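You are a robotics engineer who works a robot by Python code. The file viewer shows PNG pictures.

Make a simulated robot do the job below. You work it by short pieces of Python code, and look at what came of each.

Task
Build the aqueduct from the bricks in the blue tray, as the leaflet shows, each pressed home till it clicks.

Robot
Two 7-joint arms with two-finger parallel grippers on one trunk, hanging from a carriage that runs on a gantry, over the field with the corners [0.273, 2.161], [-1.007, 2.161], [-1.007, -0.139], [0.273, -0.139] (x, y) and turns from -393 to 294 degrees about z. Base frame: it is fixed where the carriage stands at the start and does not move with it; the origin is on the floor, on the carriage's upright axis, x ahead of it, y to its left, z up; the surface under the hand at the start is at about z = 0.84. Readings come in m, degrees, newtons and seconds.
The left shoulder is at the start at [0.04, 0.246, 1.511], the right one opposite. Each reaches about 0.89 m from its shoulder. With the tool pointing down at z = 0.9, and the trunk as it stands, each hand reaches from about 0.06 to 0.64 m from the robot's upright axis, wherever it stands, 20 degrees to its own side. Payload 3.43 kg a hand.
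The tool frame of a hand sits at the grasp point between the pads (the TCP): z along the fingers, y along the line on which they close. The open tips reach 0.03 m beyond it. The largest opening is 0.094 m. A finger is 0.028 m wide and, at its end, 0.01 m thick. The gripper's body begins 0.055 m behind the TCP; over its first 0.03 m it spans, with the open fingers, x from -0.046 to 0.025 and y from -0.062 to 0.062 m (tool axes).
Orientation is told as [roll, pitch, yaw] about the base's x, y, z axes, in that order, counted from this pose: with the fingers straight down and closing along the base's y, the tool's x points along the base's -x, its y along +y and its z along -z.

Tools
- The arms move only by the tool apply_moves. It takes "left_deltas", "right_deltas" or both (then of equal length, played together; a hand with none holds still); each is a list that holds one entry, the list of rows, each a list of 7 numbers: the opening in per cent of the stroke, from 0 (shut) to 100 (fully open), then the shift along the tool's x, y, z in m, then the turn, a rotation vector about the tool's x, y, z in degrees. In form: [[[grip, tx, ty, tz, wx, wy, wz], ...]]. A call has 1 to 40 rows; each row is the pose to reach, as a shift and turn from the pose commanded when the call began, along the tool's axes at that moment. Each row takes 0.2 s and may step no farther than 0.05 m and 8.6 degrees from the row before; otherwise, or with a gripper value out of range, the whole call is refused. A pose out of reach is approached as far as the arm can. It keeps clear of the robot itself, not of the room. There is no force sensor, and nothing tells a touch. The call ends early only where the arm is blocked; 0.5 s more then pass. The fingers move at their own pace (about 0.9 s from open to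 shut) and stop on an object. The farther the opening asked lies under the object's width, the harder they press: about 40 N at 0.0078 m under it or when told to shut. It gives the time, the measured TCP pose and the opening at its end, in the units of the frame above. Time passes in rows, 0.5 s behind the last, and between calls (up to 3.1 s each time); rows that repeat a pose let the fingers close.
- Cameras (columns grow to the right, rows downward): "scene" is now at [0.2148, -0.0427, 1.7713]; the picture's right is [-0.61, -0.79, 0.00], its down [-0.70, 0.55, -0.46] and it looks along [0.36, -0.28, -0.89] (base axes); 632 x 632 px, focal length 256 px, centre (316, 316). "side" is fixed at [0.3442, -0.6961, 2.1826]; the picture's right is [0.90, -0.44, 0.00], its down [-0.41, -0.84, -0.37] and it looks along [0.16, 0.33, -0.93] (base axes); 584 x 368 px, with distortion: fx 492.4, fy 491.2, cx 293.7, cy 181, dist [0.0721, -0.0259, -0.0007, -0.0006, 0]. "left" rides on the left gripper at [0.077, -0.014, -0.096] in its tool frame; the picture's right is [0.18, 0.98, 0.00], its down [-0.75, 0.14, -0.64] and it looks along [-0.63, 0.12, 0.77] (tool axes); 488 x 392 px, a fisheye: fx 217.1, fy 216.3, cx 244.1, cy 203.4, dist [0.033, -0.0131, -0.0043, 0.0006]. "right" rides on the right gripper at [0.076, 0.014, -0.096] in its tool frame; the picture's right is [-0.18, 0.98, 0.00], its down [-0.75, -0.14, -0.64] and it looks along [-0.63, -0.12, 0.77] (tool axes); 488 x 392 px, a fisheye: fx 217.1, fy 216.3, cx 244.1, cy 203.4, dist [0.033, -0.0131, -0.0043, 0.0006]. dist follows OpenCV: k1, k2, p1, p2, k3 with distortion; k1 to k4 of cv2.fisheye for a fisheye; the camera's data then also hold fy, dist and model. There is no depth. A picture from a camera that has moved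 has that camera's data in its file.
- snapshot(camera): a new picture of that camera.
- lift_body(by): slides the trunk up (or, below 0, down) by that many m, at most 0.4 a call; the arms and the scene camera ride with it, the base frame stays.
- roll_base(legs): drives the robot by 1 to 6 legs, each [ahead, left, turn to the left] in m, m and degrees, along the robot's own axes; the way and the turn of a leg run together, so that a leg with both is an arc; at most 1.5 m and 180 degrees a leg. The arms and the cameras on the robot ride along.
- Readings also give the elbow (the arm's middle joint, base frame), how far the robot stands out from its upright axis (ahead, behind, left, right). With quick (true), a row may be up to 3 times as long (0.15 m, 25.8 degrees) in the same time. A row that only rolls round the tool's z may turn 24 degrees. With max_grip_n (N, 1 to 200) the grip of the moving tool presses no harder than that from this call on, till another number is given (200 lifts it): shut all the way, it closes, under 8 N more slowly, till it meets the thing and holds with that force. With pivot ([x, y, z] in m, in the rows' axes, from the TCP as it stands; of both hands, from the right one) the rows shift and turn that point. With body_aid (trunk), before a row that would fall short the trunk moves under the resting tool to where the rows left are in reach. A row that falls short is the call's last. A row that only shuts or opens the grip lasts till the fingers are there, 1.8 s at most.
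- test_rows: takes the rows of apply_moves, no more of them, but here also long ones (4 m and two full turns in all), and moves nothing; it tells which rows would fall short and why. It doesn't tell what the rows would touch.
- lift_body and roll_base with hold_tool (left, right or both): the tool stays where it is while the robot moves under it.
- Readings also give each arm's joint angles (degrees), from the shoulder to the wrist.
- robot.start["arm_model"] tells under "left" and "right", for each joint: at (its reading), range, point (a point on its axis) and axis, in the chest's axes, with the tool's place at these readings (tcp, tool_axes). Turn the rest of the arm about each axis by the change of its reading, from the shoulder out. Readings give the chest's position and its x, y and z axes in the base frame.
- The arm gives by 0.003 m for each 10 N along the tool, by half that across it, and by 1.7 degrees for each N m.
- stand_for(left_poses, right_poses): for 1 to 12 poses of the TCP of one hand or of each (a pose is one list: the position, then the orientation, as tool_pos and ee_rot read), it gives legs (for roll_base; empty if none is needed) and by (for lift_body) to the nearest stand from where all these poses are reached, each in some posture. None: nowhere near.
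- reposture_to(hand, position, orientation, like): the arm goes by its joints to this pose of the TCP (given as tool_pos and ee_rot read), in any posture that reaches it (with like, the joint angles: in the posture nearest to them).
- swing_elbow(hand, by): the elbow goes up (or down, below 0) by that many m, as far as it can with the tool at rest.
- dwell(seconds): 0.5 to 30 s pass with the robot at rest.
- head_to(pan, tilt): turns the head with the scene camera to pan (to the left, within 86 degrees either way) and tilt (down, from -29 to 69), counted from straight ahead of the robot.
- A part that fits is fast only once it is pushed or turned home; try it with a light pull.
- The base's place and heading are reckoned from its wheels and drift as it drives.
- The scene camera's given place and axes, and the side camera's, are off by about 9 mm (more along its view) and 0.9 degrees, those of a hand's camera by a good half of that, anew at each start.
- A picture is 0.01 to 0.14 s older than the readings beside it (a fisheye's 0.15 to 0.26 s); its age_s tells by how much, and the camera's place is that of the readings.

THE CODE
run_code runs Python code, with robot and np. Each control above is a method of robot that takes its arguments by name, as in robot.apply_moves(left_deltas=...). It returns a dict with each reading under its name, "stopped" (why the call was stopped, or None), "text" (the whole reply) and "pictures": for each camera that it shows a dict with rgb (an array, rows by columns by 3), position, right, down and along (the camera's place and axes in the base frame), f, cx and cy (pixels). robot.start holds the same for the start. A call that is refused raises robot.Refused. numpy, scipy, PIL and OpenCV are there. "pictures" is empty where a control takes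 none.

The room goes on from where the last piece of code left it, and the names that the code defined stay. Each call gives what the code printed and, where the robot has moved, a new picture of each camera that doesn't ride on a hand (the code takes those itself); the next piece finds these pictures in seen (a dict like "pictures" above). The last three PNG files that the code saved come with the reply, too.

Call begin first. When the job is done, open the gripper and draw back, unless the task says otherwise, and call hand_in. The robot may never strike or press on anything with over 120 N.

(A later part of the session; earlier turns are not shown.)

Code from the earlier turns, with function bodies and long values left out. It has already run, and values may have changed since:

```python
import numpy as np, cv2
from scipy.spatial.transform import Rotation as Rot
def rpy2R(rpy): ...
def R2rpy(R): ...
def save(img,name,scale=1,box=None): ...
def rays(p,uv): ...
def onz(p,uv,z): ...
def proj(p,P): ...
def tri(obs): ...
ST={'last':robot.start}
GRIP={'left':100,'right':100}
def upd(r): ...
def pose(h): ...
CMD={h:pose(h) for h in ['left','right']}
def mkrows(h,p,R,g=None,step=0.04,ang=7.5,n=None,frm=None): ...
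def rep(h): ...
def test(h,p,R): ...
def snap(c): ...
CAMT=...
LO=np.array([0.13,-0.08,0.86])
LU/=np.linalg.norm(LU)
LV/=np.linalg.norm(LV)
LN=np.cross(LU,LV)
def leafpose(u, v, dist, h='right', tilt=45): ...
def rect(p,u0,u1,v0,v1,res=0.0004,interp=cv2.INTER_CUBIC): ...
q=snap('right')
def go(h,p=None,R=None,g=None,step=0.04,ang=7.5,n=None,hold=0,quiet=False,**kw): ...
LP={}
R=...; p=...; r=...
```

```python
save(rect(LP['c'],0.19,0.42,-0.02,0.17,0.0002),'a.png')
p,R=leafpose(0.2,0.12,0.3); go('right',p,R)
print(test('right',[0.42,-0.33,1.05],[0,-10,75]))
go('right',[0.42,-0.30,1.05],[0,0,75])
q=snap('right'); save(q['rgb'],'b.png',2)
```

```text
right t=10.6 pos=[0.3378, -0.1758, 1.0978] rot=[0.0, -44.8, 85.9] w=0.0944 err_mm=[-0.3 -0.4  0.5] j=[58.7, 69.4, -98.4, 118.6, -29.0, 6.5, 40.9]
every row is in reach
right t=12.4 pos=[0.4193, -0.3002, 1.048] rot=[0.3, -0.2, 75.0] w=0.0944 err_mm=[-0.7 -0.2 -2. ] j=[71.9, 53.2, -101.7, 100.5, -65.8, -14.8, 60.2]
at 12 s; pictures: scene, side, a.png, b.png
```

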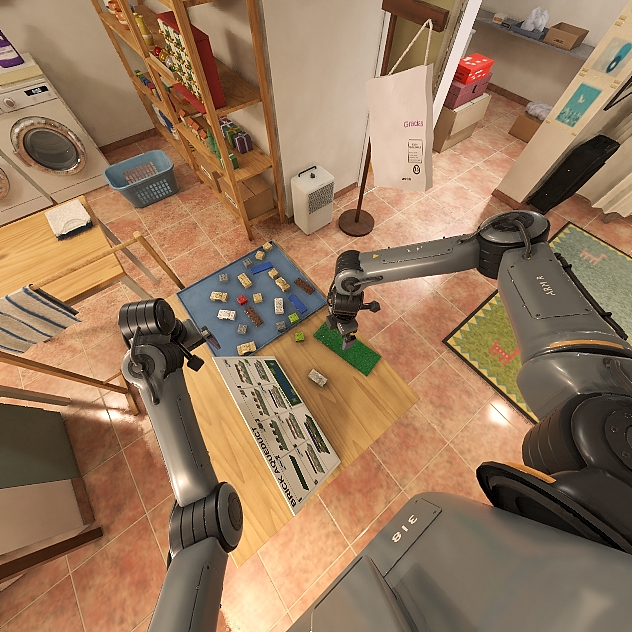

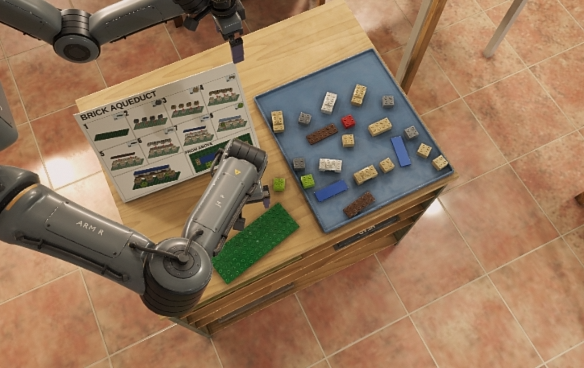

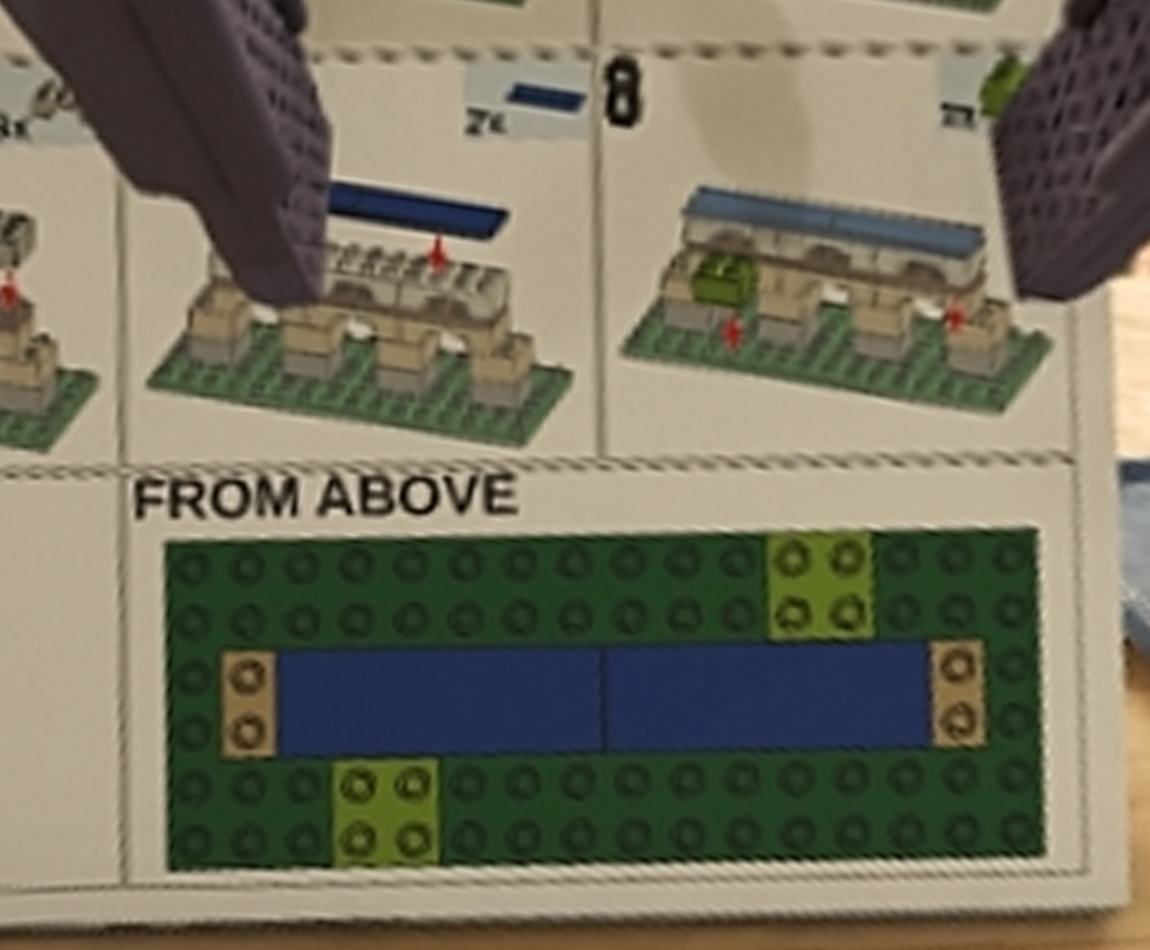

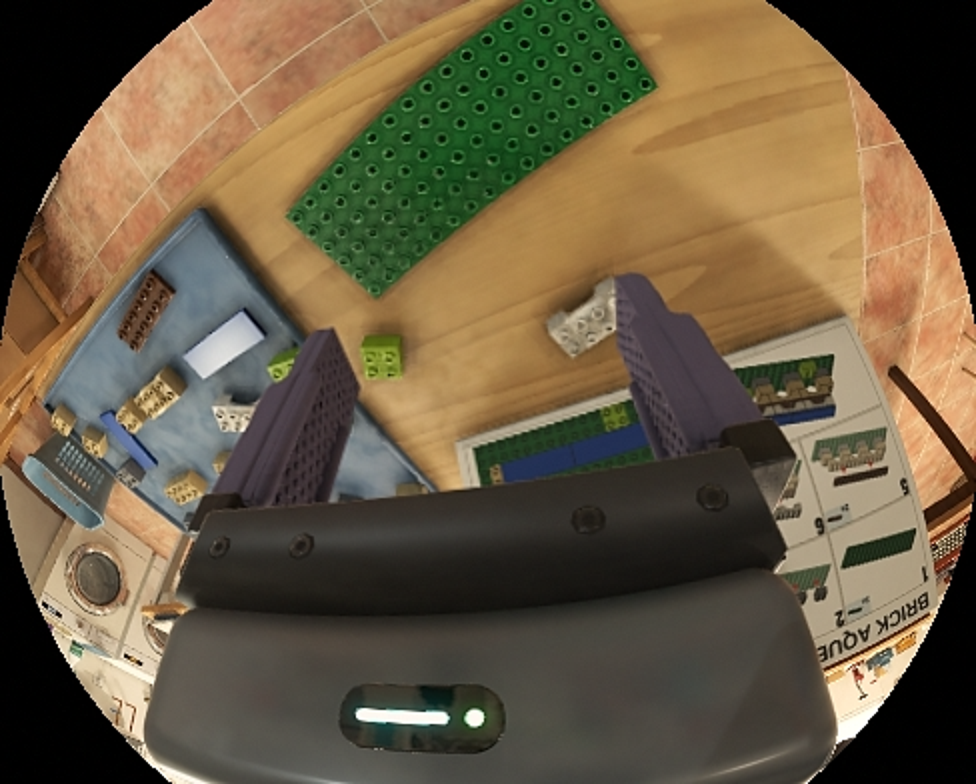

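```python
import time
def dwell(s=0.5,h='right',quiet=True):
    r=upd(robot.dwell(seconds=s))
    if not quiet: print(rep(h))
    return r
dwell(0.5,quiet=False); dwell(1,quiet=False)
def top(p,cx,cy,z,w=0.3,hh=0.3,res=0.0004,yaw=0,interp=cv2.INTER_CUBIC):
    # top view: picture right = +x (turned by yaw), up = +y
    c,s=np.cos(np.radians(yaw)),np.sin(np.radians(yaw))
    us=np.arange(-w/2,w/2,res); vs=np.arange(hh/2,-hh/2,-res)
    U,V=np.meshgrid(us,vs); P=np.stack([cx+c*U-s*V,cy+s*U+c*V,np.full_like(U,z)],-1)
    m=proj(p,P.reshape(-1,3)).reshape(*U.shape,2).astype(np.float32)
    return cv2.remap(p['rgb'],m[...,0],m[...,1],interp)
go('right',[0.41,-0.33,0.97],[0,10,104]); dwell(0.6,quiet=False)
q=snap('right'); save(q['rgb'],'a.png',2.5)
save(top(q,0.41,-0.35,0.85,0.34,0.2,0.0003),'b.png')
```

```text
right t=12.9 pos=[0.4193, -0.2997, 1.048] rot=[0.3, -0.2, 75.1] w=0.0944 err_mm=[-0.7  0.3 -2. ] j=[71.9, 53.2, -101.7, 100.6, -65.8, -14.9, 60.2]
right t=13.9 pos=[0.4192, -0.2997, 1.0479] rot=[0.3, -0.2, 75.1] w=0.0944 err_mm=[-0.8  0.3 -2.1] j=[71.9, 53.2, -101.7, 100.6, -65.8, -14.9, 60.2]
right t=15.3 pos=[0.4107, -0.3326, 0.9672] rot=[0.2, 10.0, 104.1] w=0.0944 err_mm=[ 0.7 -2.6 -2.8] j=[67.3, 47.1, -110.7, 91.6, -58.0, -24.9, 29.8]
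right t=15.9 pos=[0.4107, -0.3323, 0.9674] rot=[0.3, 10.0, 103.9] w=0.0944 err_mm=[ 0.7 -2.3 -2.6] j=[67.3, 47.1, -110.6, 91.7, -58.1, -24.9, 29.9]
at 16 s; pictures: scene, side, a.png, b.png
```

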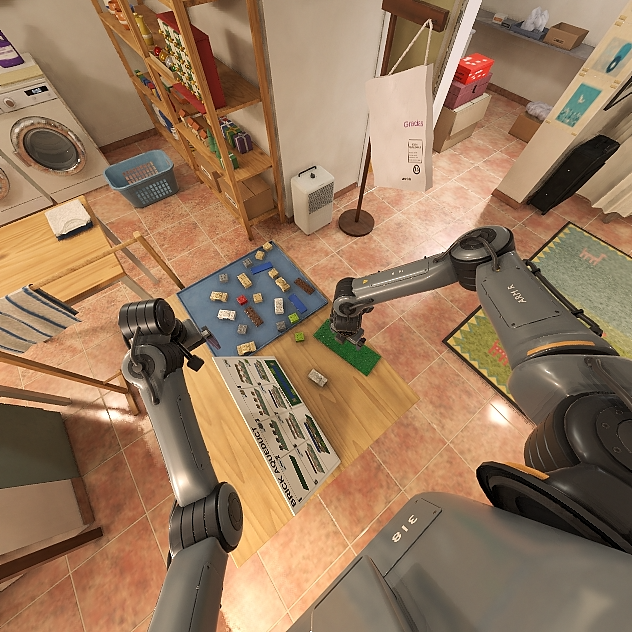

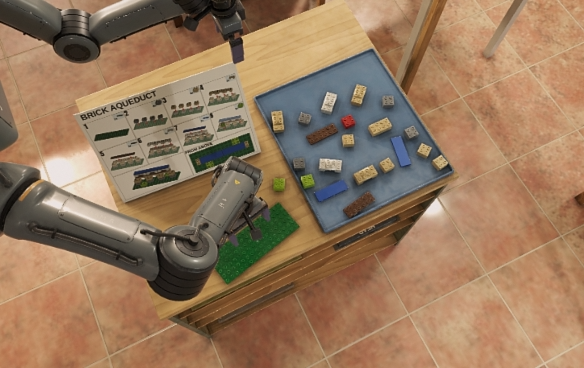

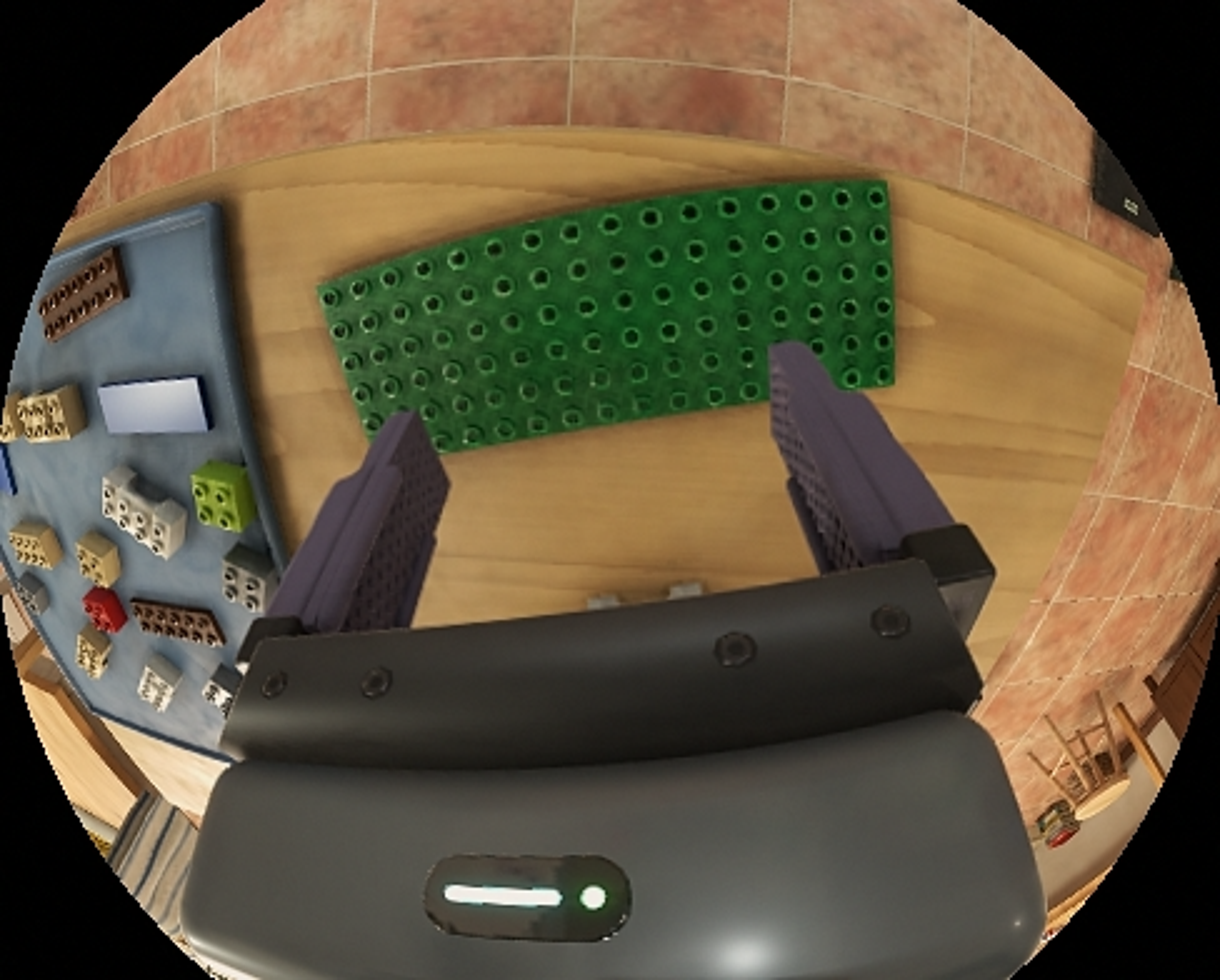

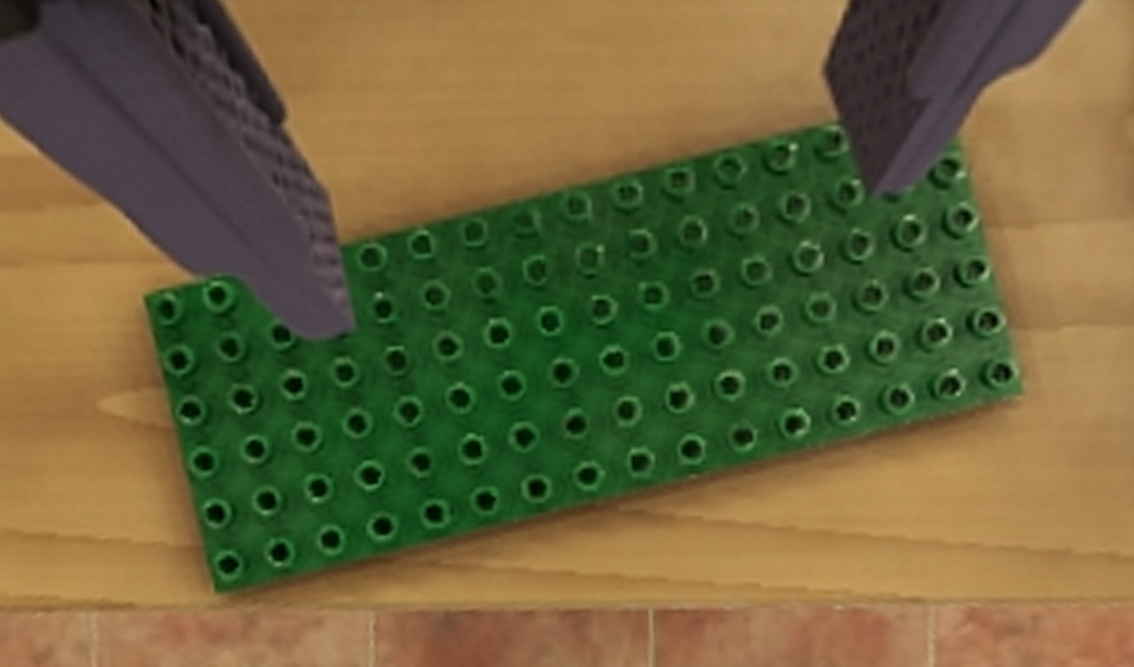

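```python
def look(h='right',wait=0.5):
    if wait: dwell(wait)
    q=snap(h); q=dict(q); r=ST['last']
    q['tp']=np.array(r[h+'_tool_pos']); q['tr']=np.array(r[h+'_ee_rot']); q['j']=np.array(r[h+'_joint angles']); q['cmd']=CMD[h]; q['h']=h
    q['chest']=np.array(r['chest position']); q['chestR']=np.array(r['chest axes']); q['w']=r[h+'_width']
    return q
CAL=[look(wait=0)]
views=[([0.41,-0.33,0.93],[0,10,104]),([0.41,-0.32,0.92],[0,0,104]),([0.36,-0.34,0.92],[15,5,104]),([0.46,-0.31,0.92],[-15,5,104]),
([0.41,-0.35,0.93],[0,25,104]),([0.43,-0.33,0.93],[0,10,70]),([0.45,-0.34,0.93],[0,10,40]),([0.45,-0.34,0.93],[0,10,14]),([0.45,-0.34,1.0],[0,15,14]),
([0.45,-0.34,0.93],[0,10,-15]),([0.43,-0.34,0.91],[0,0,14]),([0.41,-0.33,1.03],[0,15,104]),([0.38,-0.33,0.93],[0,10,135]),([0.37,-0.35,0.93],[0,10,165]),([0.37,-0.35,0.93],[0,10,194]),([0.39,-0.35,0.92],[0,0,194]),([0.41,-0.33,0.97],[0,10,104])]
for p,e in views:
    t=test('right',p,e)
    if 'every row' not in t: print(p,e,t); continue
    go('right',p,e); CAL.append(look())
ims=[cv2.resize(top(q,0.41,-0.35,0.85,0.34,0.2,0.0005),(400,235)) for q in CAL]
while len(ims)%3: ims.append(ims[0]*0)
save(np.vstack([np.hstack(ims[i:i+3]) for i in range(0,len(ims),3)]),'a.png')
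```

```text
right t=16.5 pos=[0.4101, -0.3285, 0.929] rot=[0.4, 10.0, 103.9] w=0.0944 err_mm=[ 0.1  1.5 -1. ] j=[63.9, 43.3, -112.8, 85.1, -52.5, -24.2, 27.7]
right t=17.9 pos=[0.4083, -0.3198, 0.9188] rot=[0.0, 0.1, 104.0] w=0.0944 err_mm=[-1.7  0.2 -1.2] j=[62.0, 45.9, -111.0, 82.9, -46.5, -14.4, 21.2]
right t=19.3 pos=[0.3594, -0.3412, 0.9182] rot=[15.1, 5.0, 104.0] w=0.0944 err_mm=[-0.6 -1.2 -1.8] j=[62.1, 41.3, -112.2, 79.0, -62.3, -11.2, 26.8]
right t=21.3 pos=[0.459, -0.3129, 0.9195] rot=[-15.1, 5.1, 103.7] w=0.0944 err_mm=[-1.  -2.9 -0.5] j=[60.6, 46.4, -111.8, 84.4, -31.3, -25.6, 16.4]
right t=22.9 pos=[0.4102, -0.3526, 0.9294] rot=[-0.1, 24.8, 104.0] w=0.0944 err_mm=[ 0.2 -2.6 -0.6] j=[62.1, 38.9, -112.7, 83.3, -61.8, -38.1, 35.3]
right t=24.9 pos=[0.429, -0.3313, 0.9291] rot=[0.2, 10.1, 69.8] w=0.0944 err_mm=[-1.  -1.3 -0.9] j=[58.4, 40.3, -100.1, 74.7, -62.3, -21.0, 54.6]
right t=26.8 pos=[0.4501, -0.3403, 0.9294] rot=[-0.1, 10.3, 40.0] w=0.0944 err_mm=[ 0.1 -0.3 -0.6] j=[55.7, 37.3, -91.8, 63.3, -67.2, -16.5, 75.1]
right t=28.5 pos=[0.4501, -0.3408, 0.9299] rot=[0.0, 10.1, 13.9] w=0.0944 err_mm=[ 0.1 -0.8 -0.1] j=[52.6, 37.0, -84.3, 59.1, -69.7, -15.0, 95.1]
right t=29.8 pos=[0.4474, -0.3423, 0.9981] rot=[0.0, 14.8, 14.0] w=0.0944 err_mm=[-2.6 -2.3 -1.9] j=[62.0, 40.2, -89.9, 68.0, -79.7, -9.6, 103.9]
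right t=31.6 pos=[0.451, -0.3414, 0.9276] rot=[-0.2, 10.2, -15.3] w=0.0944 err_mm=[ 1.  -1.4 -2.4] j=[54.6, 38.6, -88.9, 59.4, -66.1, -7.0, 123.7]
right t=33.5 pos=[0.43, -0.3411, 0.908] rot=[0.2, 0.0, 14.3] w=0.0944 err_mm=[ 0.  -1.1 -2. ] j=[52.5, 45.9, -94.8, 74.3, -51.6, -15.6, 99.8]
right t=36.9 pos=[0.4103, -0.332, 1.0305] rot=[0.2, 15.1, 104.0] w=0.0944 err_mm=[ 0.3 -2.   0.5] j=[74.1, 48.6, -110.4, 101.1, -70.0, -28.1, 39.8]
right t=38.9 pos=[0.3799, -0.3304, 0.9311] rot=[0.2, 10.2, 135.0] w=0.0944 err_mm=[-0.1 -0.4  1.1] j=[66.1, 48.6, -119.9, 94.6, -42.4, -29.1, -2.9]
right t=40.6 pos=[0.3694, -0.3512, 0.9306] rot=[0.0, 9.8, 165.4] w=0.0944 err_mm=[-0.6 -1.2  0.6] j=[66.5, 54.8, -123.2, 97.0, -31.9, -26.4, -40.4]
right t=42.2 pos=[0.3694, -0.3503, 0.929] rot=[0.1, 9.9, -165.8] w=0.0944 err_mm=[-0.6 -0.3 -1. ] j=[67.4, 56.9, -124.7, 96.9, -27.4, -21.0, -72.2]
right t=43.6 pos=[0.3899, -0.3499, 0.9173] rot=[0.0, -0.2, -165.9] w=0.0944 err_mm=[-0.1  0.1 -2.7] j=[68.1, 48.2, -122.8, 86.1, -40.1, -11.4, -67.0]
right t=47.2 pos=[0.4097, -0.331, 0.9686] rot=[0.1, 9.8, 104.0] w=0.0944 err_mm=[-0.3 -1.  -1.4] j=[61.3, 48.7, -101.6, 91.4, -61.3, -28.0, 26.8]
at 48 s; pictures: scene, side, a.png
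```

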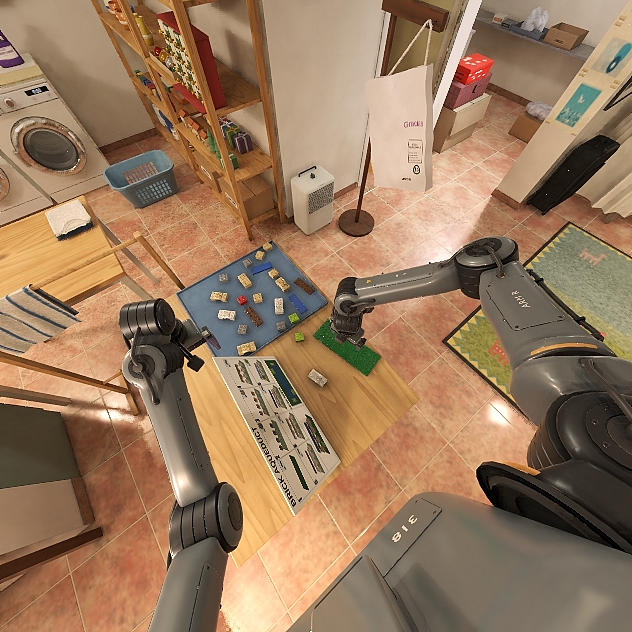

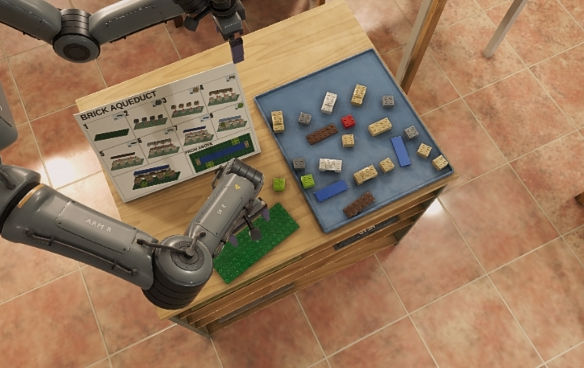

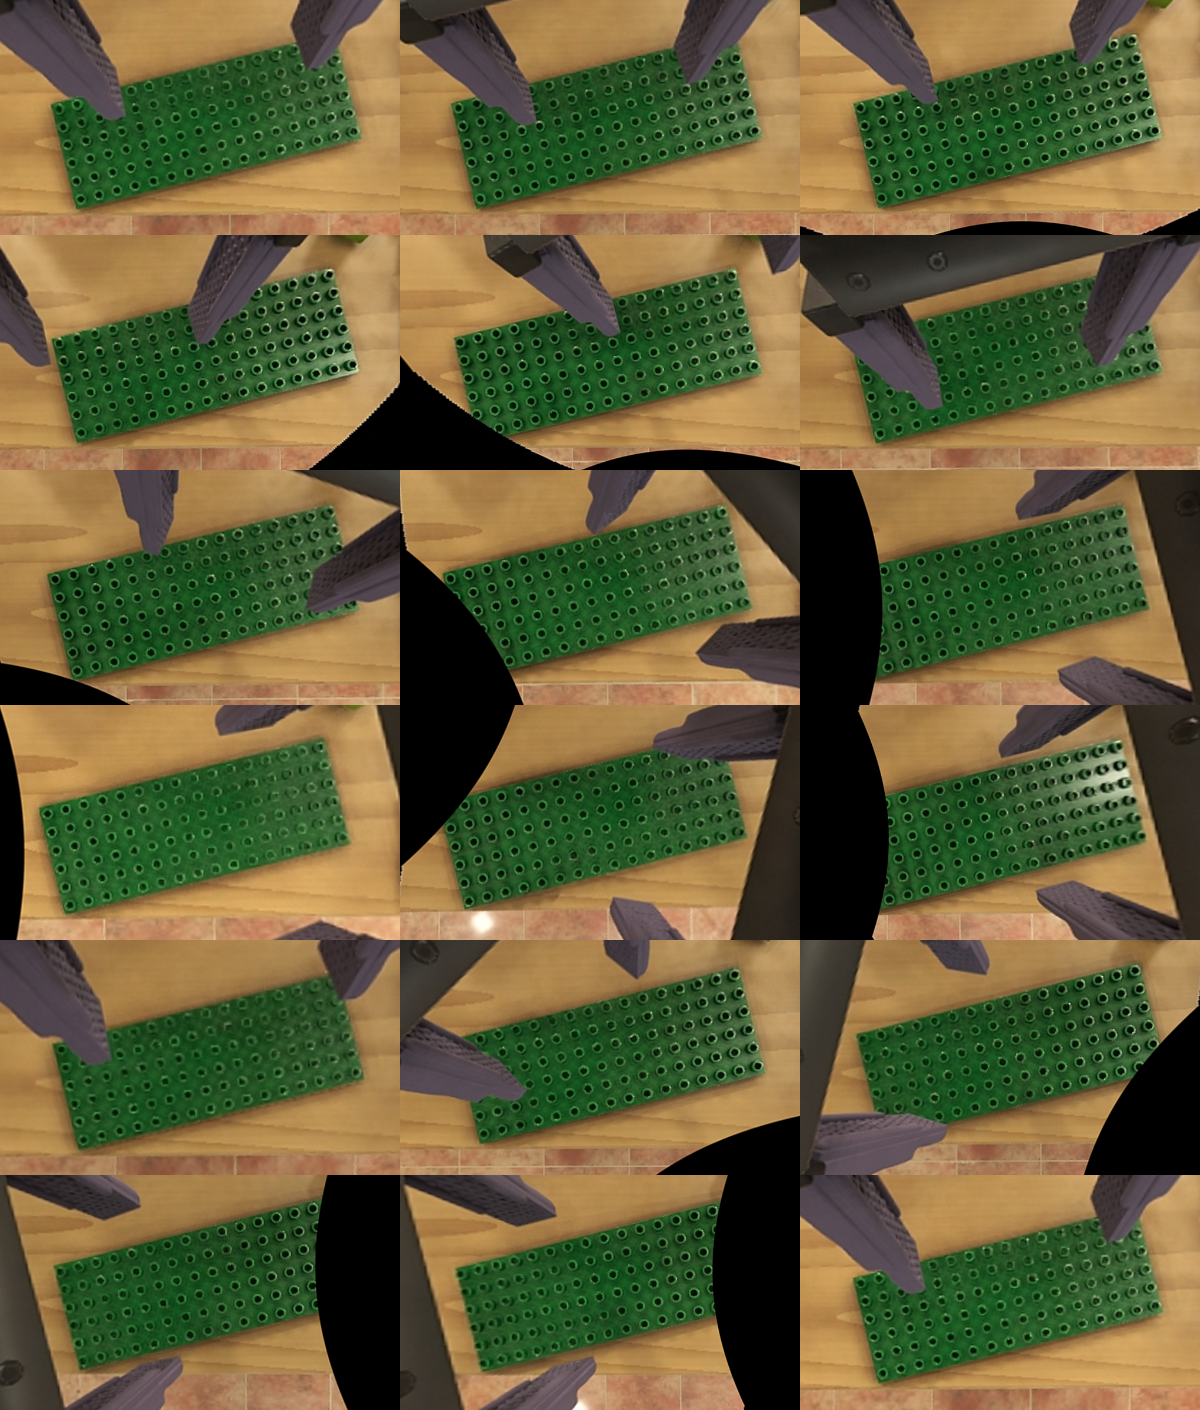

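```python
from scipy.optimize import least_squares
from scipy import ndimage as ndi
PITCH=0.016
def T_(R,p):
    T=np.eye(4);T[:3,:3]=R;T[:3,3]=p;return T
def v2T(v): return T_(Rot.from_rotvec(v[3:6]).as_matrix(),v[:3])
def T2v(T): return np.r_[T[:3,3],Rot.from_matrix(T[:3,:3]).as_rotvec()]
inv=np.linalg.inv
def camT(q):
    M=np.array([q['right'],q['down'],q['along']]).T
    U,_,Vt=np.linalg.svd(M); return T_(U@Vt,q['position'])
def withT(q,T):
    d=dict(q); d['position']=T[:3,3]; d['right'],d['down'],d['along']=T[:3,0],T[:3,1],T[:3,2]; return d
def Rz(a): return Rot.from_euler('z',a,degrees=True).as_matrix()
def ap(T,P): return np.asarray(P)@T[:3,:3].T+T[:3,3]
def planeimg(q,Tcam_obj,x0,x1,y0,y1,z=0,res=0.00025,interp=cv2.INTER_CUBIC):
    # q's picture on the plane z of the object frame; Tcam_obj = camera pose in object frame
    us=np.arange(x0,x1,res); vs=np.arange(y1,y0,-res); U,V=np.meshgrid(us,vs)
    P=np.stack([U,V,np.full_like(U,z)],-1)
    m=proj(withT(q,Tcam_obj),P.reshape(-1,3)).reshape(*U.shape,2).astype(np.float32)
    return cv2.remap(q['rgb'],m[...,0],m[...,1],interp),us,vs
def studkernel(res,ri=0.0029,ro=0.0049):
    n=int(ro/res)+2; y,x=np.mgrid[-n:n+1,-n:n+1]*res; r=np.hypot(x,y)
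    a=np.clip((ri-r)/res+.5,0,1); b=np.clip((ro-r)/res+.5,0,1)-a
    return (b/b.sum()-a/a.sum()).astype(np.float32)
GRID=np.array([[(i-7.5)*PITCH,(j-2.5)*PITCH,0] for i in range(16) for j in range(6)])
def greenmask(im):
    f=im.astype(float); return (f[...,1]>1.25*f[...,0])&(f[...,1]>1.25*f[...,2])&(f[...,1]>12)
def detect(q,Tc,pts,rad=0.004,res=0.00025,thr=0.25,maskf=greenmask,mfrac=0.7):
    lo=pts.min(0)-0.02; hi=pts.max(0)+0.02
    im,us,vs=planeimg(q,Tc,lo[0],hi[0],lo[1],hi[1],pts[0,2],res)
    g=np.log(im.astype(np.float32)@np.array([.3,.6,.1],np.float32)+12)
    sc=cv2.filter2D(g,-1,studkernel(res))
    mk=cv2.blur(maskf(im).astype(np.float32),(int(0.012/res),)*2) if maskf else np.ones_like(g)
    out=[];n=int(rad/res)
    for k,P in enumerate(pts):
        c=int(round((P[0]-us[0])/res)); r=int(round((vs[0]-P[1])/res))
        w=sc[r-n:r+n+1,c-n:c+n+1]; a,b=np.unravel_index(w.argmax(),w.shape)
        if a in(0,2*n) or b in (0,2*n) or w.max()<thr: continue
        rr,cc=r-n+a,c-n+b
        if mk[rr,cc]<mfrac: continue
        db=0.5*(w[a,b-1]-w[a,b+1])/(w[a,b-1]-2*w[a,b]+w[a,b+1]); da=0.5*(w[a-1,b]-w[a+1,b])/(w[a-1,b]-2*w[a,b]+w[a+1,b])
        X=[us[0]+(cc+db)*res,vs[0]-(rr+da)*res,P[2]]
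        out.append((k,*proj(withT(q,Tc),X)[0],w.max()))
    return np.array(out).reshape(-1,4)
def pnp(q,Tc,P,uv):
    f=lambda v:(proj(withT(q,Tc@v2T(v)),P)-uv).ravel()
    s=least_squares(f,np.zeros(6),loss='soft_l1',f_scale=0.3,x_scale=[1e-3]*3+[1e-2]*3)
    return Tc@v2T(s.x),s.fun.reshape(-1,2)
TP=T_(Rz(13.9),[0.415,-0.357,0.85])
def coarse(q,Tc,rng=0.016):
    res=0.0005
    im,us,vs=planeimg(q,Tc,-0.17,0.17,-0.09,0.09,0,res)
    f=im.astype(float); gm=greenmask(im); wood=(f[...,0]>1.15*f[...,1])&(f[...,1]>1.2*f[...,2])&(f[...,0]>80)
    g=np.log(f@[.3,.6,.1]+12).astype(np.float32); sc=cv2.filter2D(g,-1,studkernel(res))*cv2.erode(cv2.morphologyEx(gm.astype(np.uint8),cv2.MORPH_CLOSE,np.ones((15,15))),np.ones((5,5)))
    e=gm.astype(float)-wood; I=cv2.integral(e); best=None
    for dx in np.arange(-rng,rng,0.001):
        for dy in np.arange(-rng,rng,0.001):
            c0,c1=int((dx-0.128-us[0])/res),int((dx+0.128-us[0])/res); r0,r1=int((vs[0]-dy-0.048)/res),int((vs[0]-dy+0.048)/res)
            s=I[r1,c1]-I[r0,c1]-I[r1,c0]+I[r0,c0]
            c=np.round((GRID[:,0]+dx-us[0])/res).astype(int); r=np.round((vs[0]-GRID[:,1]-dy)/res).astype(int)
            s=s/1024+sc[r,c].sum()*0.5
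            if best is None or s>best[0]: best=(s,dx,dy)
    return T_(np.eye(3),[-best[1],-best[2],0])@Tc,best
for q in CAL:
    Tc,b=coarse(q,inv(TP)@camT(q))
    for it in range(3):
        d=detect(q,Tc,GRID,rad=0.005 if it==0 else 0.002); Tc,e=pnp(q,Tc,GRID[d[:,0].astype(int)],d[:,1:3])
    q['det']=d;q['Tc']=Tc
    Tw=camT(q)@inv(Tc)
    print(np.round(b,3),len(d),np.round(np.sqrt((e**2).mean()),2),np.round(Tw[:3,3],4),np.round(Rot.from_matrix(Tw[:3,:3]).as_euler('xyz',degrees=True),2))
```

```text
[1.07018e+02 1.00000e-03 5.00000e-03] 87 0.1 [ 0.4145 -0.3518  0.8487] [-0.48 -0.38 13.96]
[1.09177e+02 1.00000e-03 6.00000e-03] 81 0.09 [ 0.4146 -0.3513  0.8499] [-0.65 -0.45 13.92]
[1.18979e+02 2.00000e-03 6.00000e-03] 86 0.08 [ 0.4153 -0.3508  0.849 ] [-0.66 -0.43 13.84]
[1.07776e+02 0.00000e+00 6.00000e-03] 80 0.08 [ 0.4143 -0.3503  0.8481] [-0.5  -0.37 14.09]
[1.13618e+02 2.00000e-03 6.00000e-03] 89 0.1 [ 0.4148 -0.3509  0.8491] [-0.87 -0.37 13.71]
[8.2282e+01 1.0000e-03 6.0000e-03] 65 0.11 [ 0.4149 -0.3508  0.8503] [-0.5  -0.22 14.  ]
[ 1.13705e+02 -1.00000e-03  4.00000e-03] 85 0.09 [ 0.413  -0.3529  0.8507] [-0.71  0.16 13.89]
[ 1.09395e+02 -5.00000e-03  6.00000e-03] 82 0.1 [ 0.4086 -0.3522  0.849 ] [-0.39  0.43 13.93]
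[ 1.07561e+02 -8.00000e-03  6.00000e-03] 80 0.11 [ 0.4062 -0.3532  0.8493] [-0.35  0.57 13.9 ]
[ 1.09614e+02 -8.00000e-03  6.00000e-03] 82 0.14 [ 0.406  -0.3526  0.849 ] [-0.13  0.35 13.86]
[ 1.13642e+02 -8.00000e-03  1.00000e-02] 90 0.11 [ 0.405  -0.3491  0.8487] [-0.12  0.59 13.94]
[ 9.1844e+01 -7.0000e-03  7.0000e-03] 70 0.13 [ 0.407  -0.3515  0.8485] [-0.5   0.54 13.85]
[1.00614e+02 3.00000e-03 4.00000e-03] 78 0.14 [ 0.4167 -0.3525  0.8476] [-0.3  -0.51 13.95]
[1.12925e+02 5.00000e-03 9.00000e-03] 84 0.09 [ 0.4171 -0.3473  0.8495] [-0.42 -0.73 13.91]
[1.16733e+02 6.00000e-03 1.20000e-02] 89 0.09 [ 0.4175 -0.3437  0.8489] [ 0.22 -0.77 13.88]
[9.8345e+01 3.0000e-03 1.5000e-02] 84 0.1 [ 0.4146 -0.3418  0.848 ] [ 0.42 -0.67 13.83]
[9.4075e+01 3.0000e-03 1.3000e-02] 77 0.11 [ 0.4142 -0.344   0.848 ] [ 0.56 -0.62 13.84]
[1.04544e+02 3.00000e-03 5.00000e-03] 88 0.1 [ 0.4161 -0.351   0.8484] [-0.54 -0.41 13.97]
at 48 s; pictures: none, as the robot has not moved
```

```python
np.set_printoptions(suppress=True,linewidth=170)
def toolT(q): return T_(rpy2R(q['tr']),q['tp'])
Ms=[inv(toolT(q))@camT(q) for q in CAL]
print(np.round([T2v(M)[:3]*1000 for M in Ms],1).std(0),np.mean([T2v(M) for M in Ms],0))
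MN=T_(Rot.from_matrix([M[:3,:3] for M in Ms]).mean().as_matrix(),np.mean([M[:3,3] for M in Ms],0))
print(np.round([np.r_[T2v(inv(MN)@M)[:3]*1000,np.degrees(T2v(inv(MN)@M)[3:])] for M in Ms],2))
def res_(x,useq=False):
    M=MN@v2T(x[:6]); Tp=TP@v2T(x[6:12]); out=[]
    for q in CAL:
        Tc=q['Tc'].copy(); Tc[:3,3]*=1+x[12]
        Tt=Tp@Tc@inv(M); Tr=camT(q)@inv(MN) if not useq else toolT(q)
        out.append(np.r_[(Tt[:3,3]-Tr[:3,3])*1000,np.degrees(Rot.from_matrix(Tt[:3,:3]@Tr[:3,:3].T).as_rotvec())*4])
    return np.array(out).ravel()
for uq in [True,False]:
    s=least_squares(res_,np.zeros(13),args=(uq,),x_scale=1e-3)
    print(np.round(s.x[:3]*1000,2),np.degrees(s.x[3:6]),s.x[12],np.round(s.fun.reshape(-1,6).std(0),2))
    print('sd',np.round(np.sqrt(np.diag(inv(s.jac.T@s.jac)))*s.fun.std()*1000,2))
Tp=TP@v2T(s.x[6:12]); print(Tp[:3,3],Rot.from_matrix(Tp[:3,:3]).as_euler('xyz',degrees=True))
print(np.round(s.fun.reshape(-1,6)/[1,1,1,4,4,4],2))
print(np.round([(Tp@q['Tc']@inv(MN@v2T(s.x[:6])))[:3,3]*1000-q['cmd'][0]*1000 for q in CAL],1))
```

```text
[0.86858761 1.44461537 0.83053233] [ 0.07703672  0.01484844 -0.09582835 -0.50525522 -0.60883126  1.67604558]
[[ 1.38  0.3  -0.3  -0.01 -0.05 -0.11]
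 [ 0.63 -0.46 -0.49 -0.03 -0.16 -0.12]
 [ 0.26 -0.99 -1.78 -0.15 -0.14 -0.12]
 [ 0.53 -0.35 -1.02 -0.18  0.02 -0.01]
 [ 1.09 -0.14  0.37  0.09  0.07  0.08]
 [ 1.12  0.55 -0.35 -0.   -0.04  0.12]
 [-1.96  0.96 -0.93  0.14  0.04  0.05]
 [-0.36 -0.79 -0.37  0.04  0.04 -0.02]
 [-3.02 -0.26  0.83  0.15  0.03  0.01]
 [-0.49  0.53  0.96  0.02 -0.14  0.02]
 [-1.66  0.44  0.09 -0.09  0.05 -0.01]
 [-2.19  0.52 -1.18 -0.01  0.17  0.01]
 [ 0.55 -1.25  1.56 -0.04 -0.07 -0.13]
 [-0.01 -0.21  0.2   0.04 -0.07  0.1 ]
 [-0.8  -0.68  1.04 -0.06  0.08 -0.02]
 [ 1.64  0.52  0.99  0.03  0.1   0.08]
 [ 3.18  1.62  0.48  0.03 -0.02 -0.03]
 [ 0.1  -0.31 -0.1   0.03  0.11  0.09]]
[ 3.08  4.46 -0.86] [-0.52450477  0.15516923  0.64348621] 0.0016250931019054966 [0.52 0.65 0.65 0.65 0.4  0.26]
sd [0.21 0.53 0.83 0.68 1.89 2.94 0.17 0.17 1.15 0.67 0.66 3.42 3.5 ]
[3.18 3.12 0.83] [-0.52040529  0.05960614  0.79022789] -0.012895766031621812 [0.52 0.7  0.62 0.5  0.32 0.15]
sd [0.2  0.49 0.77 0.63 1.75 2.74 0.16 0.15 1.06 0.62 0.61 3.18 3.23]
[ 0.41068333 -0.34709343  0.85247794] [ 0.05593503 -0.06031503 13.27746765]
[[ 0.93  0.46 -0.24 -0.06 -0.04 -0.04]
 [ 0.78  0.11 -0.9   0.08  0.07 -0.01]
 [-0.14  0.08 -0.4   0.12 -0.05  0.01]
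 [ 0.39  0.15  0.35  0.13 -0.05 -0.07]
 [ 0.47 -0.56  0.44  0.21 -0.06 -0.  ]
 [ 0.01 -0.48 -0.38 -0.05 -0.02 -0.01]
 [-1.08 -0.32 -1.64  0.1  -0.14  0.02]
 [-0.03 -0.83  0.16 -0.11 -0.12 -0.02]
 [ 0.18  1.18 -0.09  0.07 -0.01  0.01]
 [ 0.01  0.62 -0.42 -0.15  0.17  0.08]
 [-0.14 -0.69  0.57  0.16  0.09 -0.03]
 [ 0.44 -0.09  0.14  0.1   0.03 -0.01]
 [-0.45  1.17  0.37 -0.28  0.1  -0.  ]
 [-0.02 -0.82 -0.21  0.11  0.09  0.01]
 [-0.94 -0.64  0.37 -0.15 -0.03  0.03]
 [ 0.34 -0.39  1.26 -0.01 -0.    0.09]
 [-0.23  1.48  0.53 -0.04 -0.06  0.01]
 [-0.51 -0.43  0.07 -0.01 -0.   -0.05]]
[[ 0.3 -2.4  0.5]
 [-1.4 -0.4  1.1]
 [-1.8 -1.9  1.4]
 [-0.9 -2.1  1.7]
 [-2.3 -3.4  0.8]
 [-1.2 -3.   1.7]
 [-0.4 -3.1  1.6]
 [-0.6 -2.2  1.9]
 [-0.1 -2.8  1.3]
 [-1.4 -2.4  0.4]
 [ 0.2 -3.2  0.8]
 [-0.7 -3.2  1.2]
 [-0.6 -1.5  2.3]
 [ 0.2 -1.9  3.2]
 [-1.1 -1.9  2.3]
 [-0.9 -2.7  2. ]
 [-0.4 -1.5  0.8]
 [-1.1 -2.4  1.4]]
at 48 s; pictures: none, as the robot has not moved
```

```python
AM=robot.start['arm_model']
def fk(h,j,full=False):
    m=AM[h]; T=np.eye(4); pts=[]
    for a,p,d in zip(m['axis'],m['point'],np.array(j)-m['at']):
        a=np.array(a,float);a/=np.linalg.norm(a);p=np.array(p)
        pts.append(ap(T,p))
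        R=Rot.from_rotvec(a*np.radians(d)).as_matrix(); T=T@T_(R,p-R@p)
    U,_,Vt=np.linalg.svd(np.array(m['tool_axes']).T)
    E=T@T_(U@Vt,m['tcp'])
    return (E,np.array(pts)) if full else E
src={'read':toolT,'cam':lambda q:camT(q)@inv(MN),'cmd':lambda q:T_(q['cmd'][1],q['cmd'][0]),'fk':lambda q:T_(np.eye(3),[0,0,1.511])@fk('right',q['j'])}
def res_(x,keys,fix=False):
    M=MN@v2T(x[:6]); out=[]
    for i,k in enumerate(keys):
      Tp=TP@v2T(x[7+6*i:13+6*i])
      for q in CAL:
        Tc=q['Tc'].copy(); Tc[:3,3]*=1+(0 if fix else x[6])
        Tt=Tp@Tc@inv(M); Tr=src[k](q)
        out.append(np.r_[(Tt[:3,3]-Tr[:3,3])*1000,np.degrees(Rot.from_matrix(Tt[:3,:3]@Tr[:3,:3].T).as_rotvec())*5])
    return np.array(out).ravel()
for keys in [['read'],['cam'],['cmd'],['fk'],['read','cam','cmd']]:
  for fix in [False,True]:
    s=least_squares(res_,np.zeros(7+6*len(keys)),args=(keys,fix),x_scale=1e-3)
    M=MN@v2T(s.x[:6]); Tp=TP@v2T(s.x[7:13])
    print(keys,fix,np.round(M[:3,3]*1000,2),np.round(np.degrees(s.x[3:6]),2),round(s.x[6],4),np.round(s.fun.reshape(-1,6).std(0),2),np.round(Tp[:3,3],4),np.round(Rot.from_matrix(Tp[:3,:3]).as_euler('xyz',degrees=True),2))
print([q['chest'] for q in CAL])
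```

```text
['read'] False [ 73.64  17.35 -99.36] [-0.52  0.15  0.65] 0.0016 [0.52 0.66 0.65 0.82 0.5  0.33] [ 0.411  -0.3457  0.8518] [ 0.05 -0.05 13.44]
['read'] True [ 73.58  17.32 -99.35] [-0.52  0.15  0.65] -0.1051 [0.52 0.65 0.65 0.82 0.5  0.33] [ 0.411  -0.3457  0.8521] [ 0.05 -0.05 13.44]
['cam'] False [ 73.56  17.44 -97.2 ] [-0.52  0.05  0.8 ] -0.0129 [0.52 0.7  0.62 0.63 0.39 0.19] [ 0.4107 -0.3471  0.8525] [ 0.05 -0.06 13.27]
['cam'] True [ 74.    17.68 -97.35] [-0.52  0.05  0.8 ] 0.096 [0.55 0.73 0.73 0.63 0.39 0.19] [ 0.4106 -0.347   0.8502] [ 0.05 -0.06 13.27]
['cmd'] False [ 73.7   17.22 -98.61] [-0.52  0.17  0.59] 0.0016 [0.67 0.67 0.68 0.91 0.65 0.61] [ 0.4117 -0.3446  0.8521] [ 0.05 -0.16 13.55]
['cmd'] True [ 73.65  17.2  -98.59] [-0.52  0.17  0.59] 0.0852 [0.67 0.67 0.67 0.91 0.65 0.61] [ 0.4117 -0.3446  0.8524] [ 0.05 -0.16 13.55]
['fk'] False [ 73.44  17.26 -98.7 ] [-0.52  0.12  0.7 ] 0.0034 [0.4  0.44 0.62 0.68 0.47 0.22] [ 0.4113 -0.3453  0.8508] [ 0.05 -0.05 13.41]
['fk'] True [ 73.33  17.2  -98.66] [-0.52  0.12  0.7 ] -0.0882 [0.39 0.44 0.64 0.68 0.47 0.22] [ 0.4114 -0.3454  0.8514] [ 0.05 -0.05 13.41]
['read', 'cam', 'cmd'] False [ 73.64  17.34 -98.39] [-0.52  0.12  0.68] -0.0032 [0.58 0.75 0.68 0.79 0.53 0.42] [ 0.411  -0.3459  0.8518] [ 0.05 -0.05 13.41]
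['read', 'cam', 'cmd'] True [ 73.74  17.4  -98.43] [-0.52  0.13  0.68] -0.1606 [0.58 0.75 0.69 0.79 0.53 0.42] [ 0.411  -0.3458  0.8512] [ 0.05 -0.05 13.41]
[array([-0.0001,  0.    ,  1.5103]), array([-0.0002,  0.0003,  1.5113]), array([-0.0002,  0.0003,  1.5114]), array([-0.0002,  0.0003,  1.5114]), array([-0.0002,  0.0003,  1.5113]), array([0.0012, 0.0004, 1.5105]), array([0.0007, 0.001 , 1.5113]), array([0.0007, 0.001 , 1.5113]), array([0.0007, 0.001 , 1.5113]), array([0.0008, 0.0008, 1.5103]), array([0.0008, 0.0008, 1.5105]), array([0.0008, 0.0008, 1.5105]), array([0.0008, 0.0008, 1.5098]), array([0.001 , 0.0006, 1.5106]), array([0.001 , 0.0006, 1.5112]), array([-0.    , -0.0001,  1.509 ]), array([-0.    , -0.0001,  1.509 ]), array([0.0006, 0.0002, 1.5115])]
at 48 s; pictures: none, as the robot has not moved
```

```python
MC=MN@v2T(np.r_[0,0,0,np.radians([-0.52,0.13,0.68])]); MC[:3,3]=[0.0735,0.01725,-0.0987]
import pickle
pickle.dump(dict(MC=MC,MN=MN,CAL=CAL),open('cal.pkl','wb'))
def cq(q,Tt=None):
    if Tt is None:
        A=toolT(q); B=camT(q)@inv(MN)
        Tt=T_(Rot.from_matrix([A[:3,:3],B[:3,:3]]).mean().as_matrix(),(A[:3,3]+B[:3,3])/2)
    return withT(q,Tt@MC)
go('right',[0.42,-0.3,1.08],[0,0,104])
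for e in [[0,-70,130],[0,-70,150],[0,-60,160]]:
    print(e,test('right',[0.38,-0.25,1.1],e))
```

```text
right t=48.8 pos=[0.4215, -0.2994, 1.079] rot=[0.0, -0.2, 104.1] w=0.0944 err_mm=[ 1.5  0.6 -1. ] j=[69.2, 55.0, -92.7, 103.6, -73.2, -16.0, 32.4]
[0, -70, 130] every row is in reach
[0, -70, 150] right hand would fall short: row 11 (row 11: joint 3 at its end (1 is at the shoulder); short by 0.005 m and 7.0 degrees; another posture of the arm reaches the last pose; with body_aid the robot looks for a place from which the rows are in reach)
[0, -60, 160] every row is in reach
at 49 s; pictures: scene, side
```

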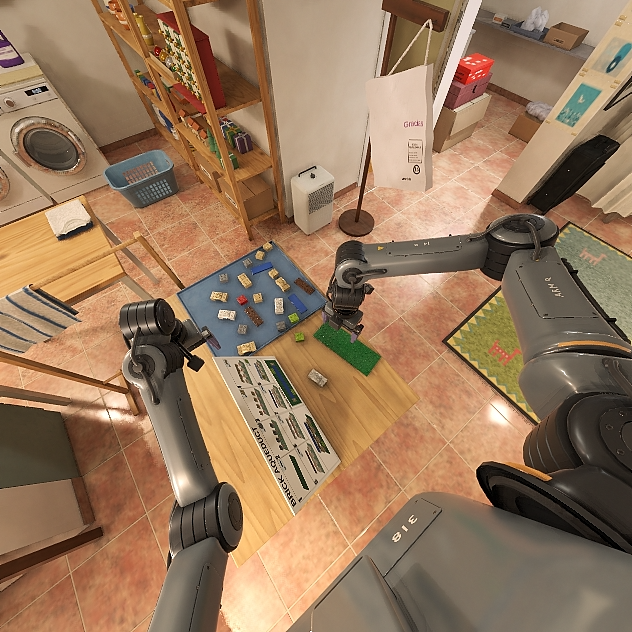

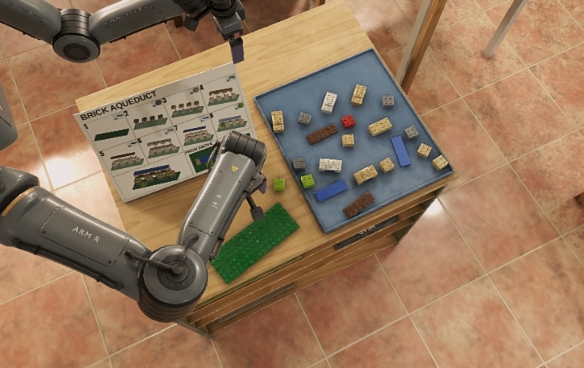

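```python
go('right',[0.38,-0.25,1.1],[0,-70,130])
q=look(); save(q['rgb'][::-1,::-1].copy(),'a.png',2.5); BODY=q
print(q['position'])
```

```text
right t=51.3 pos=[0.3814, -0.2519, 1.0986] rot=[0.4, -69.8, 129.7] w=0.0944 err_mm=[ 1.4 -1.9 -1.4] j=[77.1, 36.2, -126.3, 63.5, -70.7, 76.8, -26.4]
[ 0.4441 -0.351   1.0604]
at 52 s; pictures: scene, side, a.png
```

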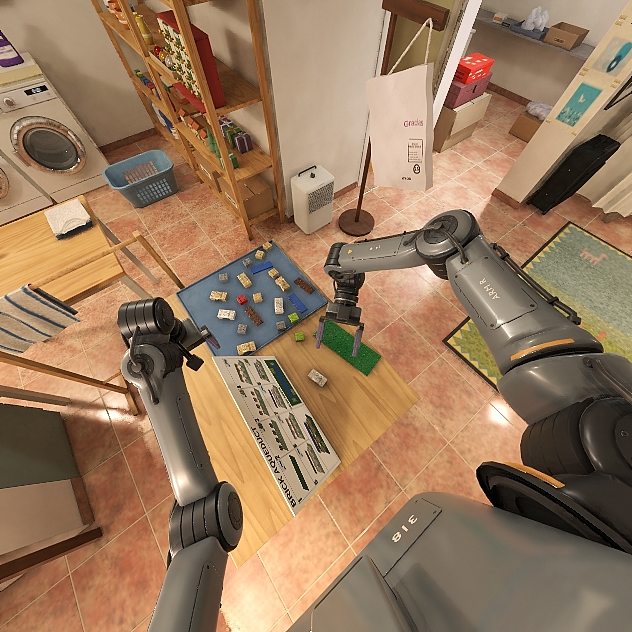

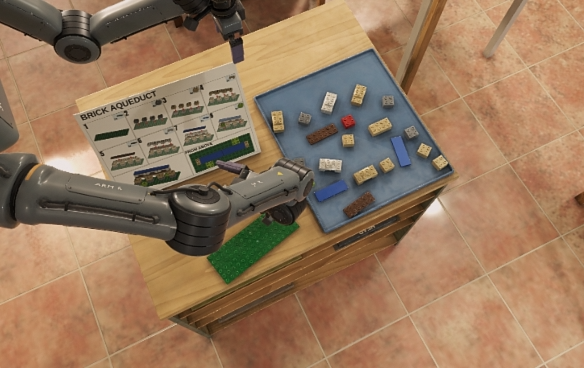

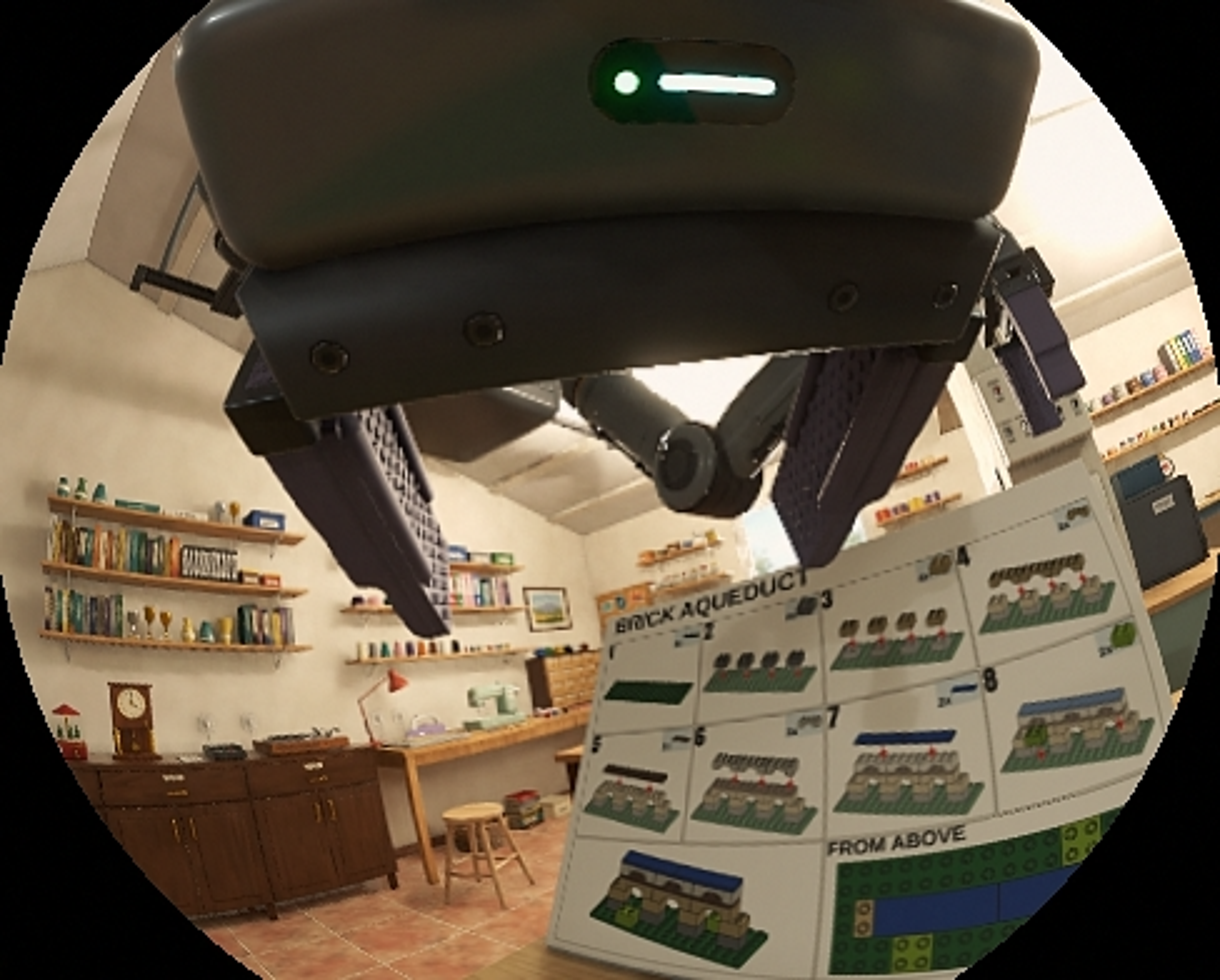

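```python
qq=cq(BODY)
for uv in [(460,460),(556,418),(420,445),(710,518)]:
    u,v=487-uv[0]/2.5,391-uv[1]/2.5; d=rays(qq,(u,v))[0]
    print([np.round(qq['position']+d*t,3) for t in (0.55,0.62,0.7)])
go('right',[0.45,-0.3,1.08],[0,0,90])
for p,e in [([0.62,-0.25,1.02],[0,-15,0]),([0.66,-0.2,1.05],[0,-25,10]),([0.6,-0.25,1.05],[0,-20,0])]: print(test('right',p,e))
r=robot.stand_for(right_poses=[[0.41,-0.346,0.88,0,0,13],[0.41,-0.346,0.88,0,0,-167],[0.31,-0.37,0.88,0,0,13],[0.97,-0.36,0.88,0,0,30],[0.94,-0.12,0.88,0,0,30],[0.86,-0.05,0.88,0,0,60],[0.63,-0.02,0.88,0,0,60]])
print(r['text'])
```

```text
[array([ 0.06 , -0.022,  1.278]), array([0.011, 0.02 , 1.305]), array([-0.044,  0.068,  1.337])]
[array([0.142, 0.039, 1.305]), array([0.104, 0.088, 1.336]), array([0.06 , 0.145, 1.371])]
[array([ 0.042, -0.057,  1.295]), array([-0.01 , -0.02 ,  1.324]), array([-0.068,  0.024,  1.358])]
[array([0.233, 0.141, 1.18 ]), array([0.206, 0.204, 1.195]), array([0.175, 0.276, 1.212])]
right t=54.6 pos=[0.4503, -0.3013, 1.0791] rot=[-0.1, 0.0, 89.9] w=0.0944 err_mm=[ 0.3 -1.3 -0.9] j=[77.8, 51.4, -103.5, 98.1, -68.2, -10.7, 45.7]
every row is in reach
every row is in reach
every row is in reach
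legs: [[0.2696, 0.0, 0.0], [0.0, 0.0, 30.0]]
by: -0.2
at 55 s; pictures: scene, side
```

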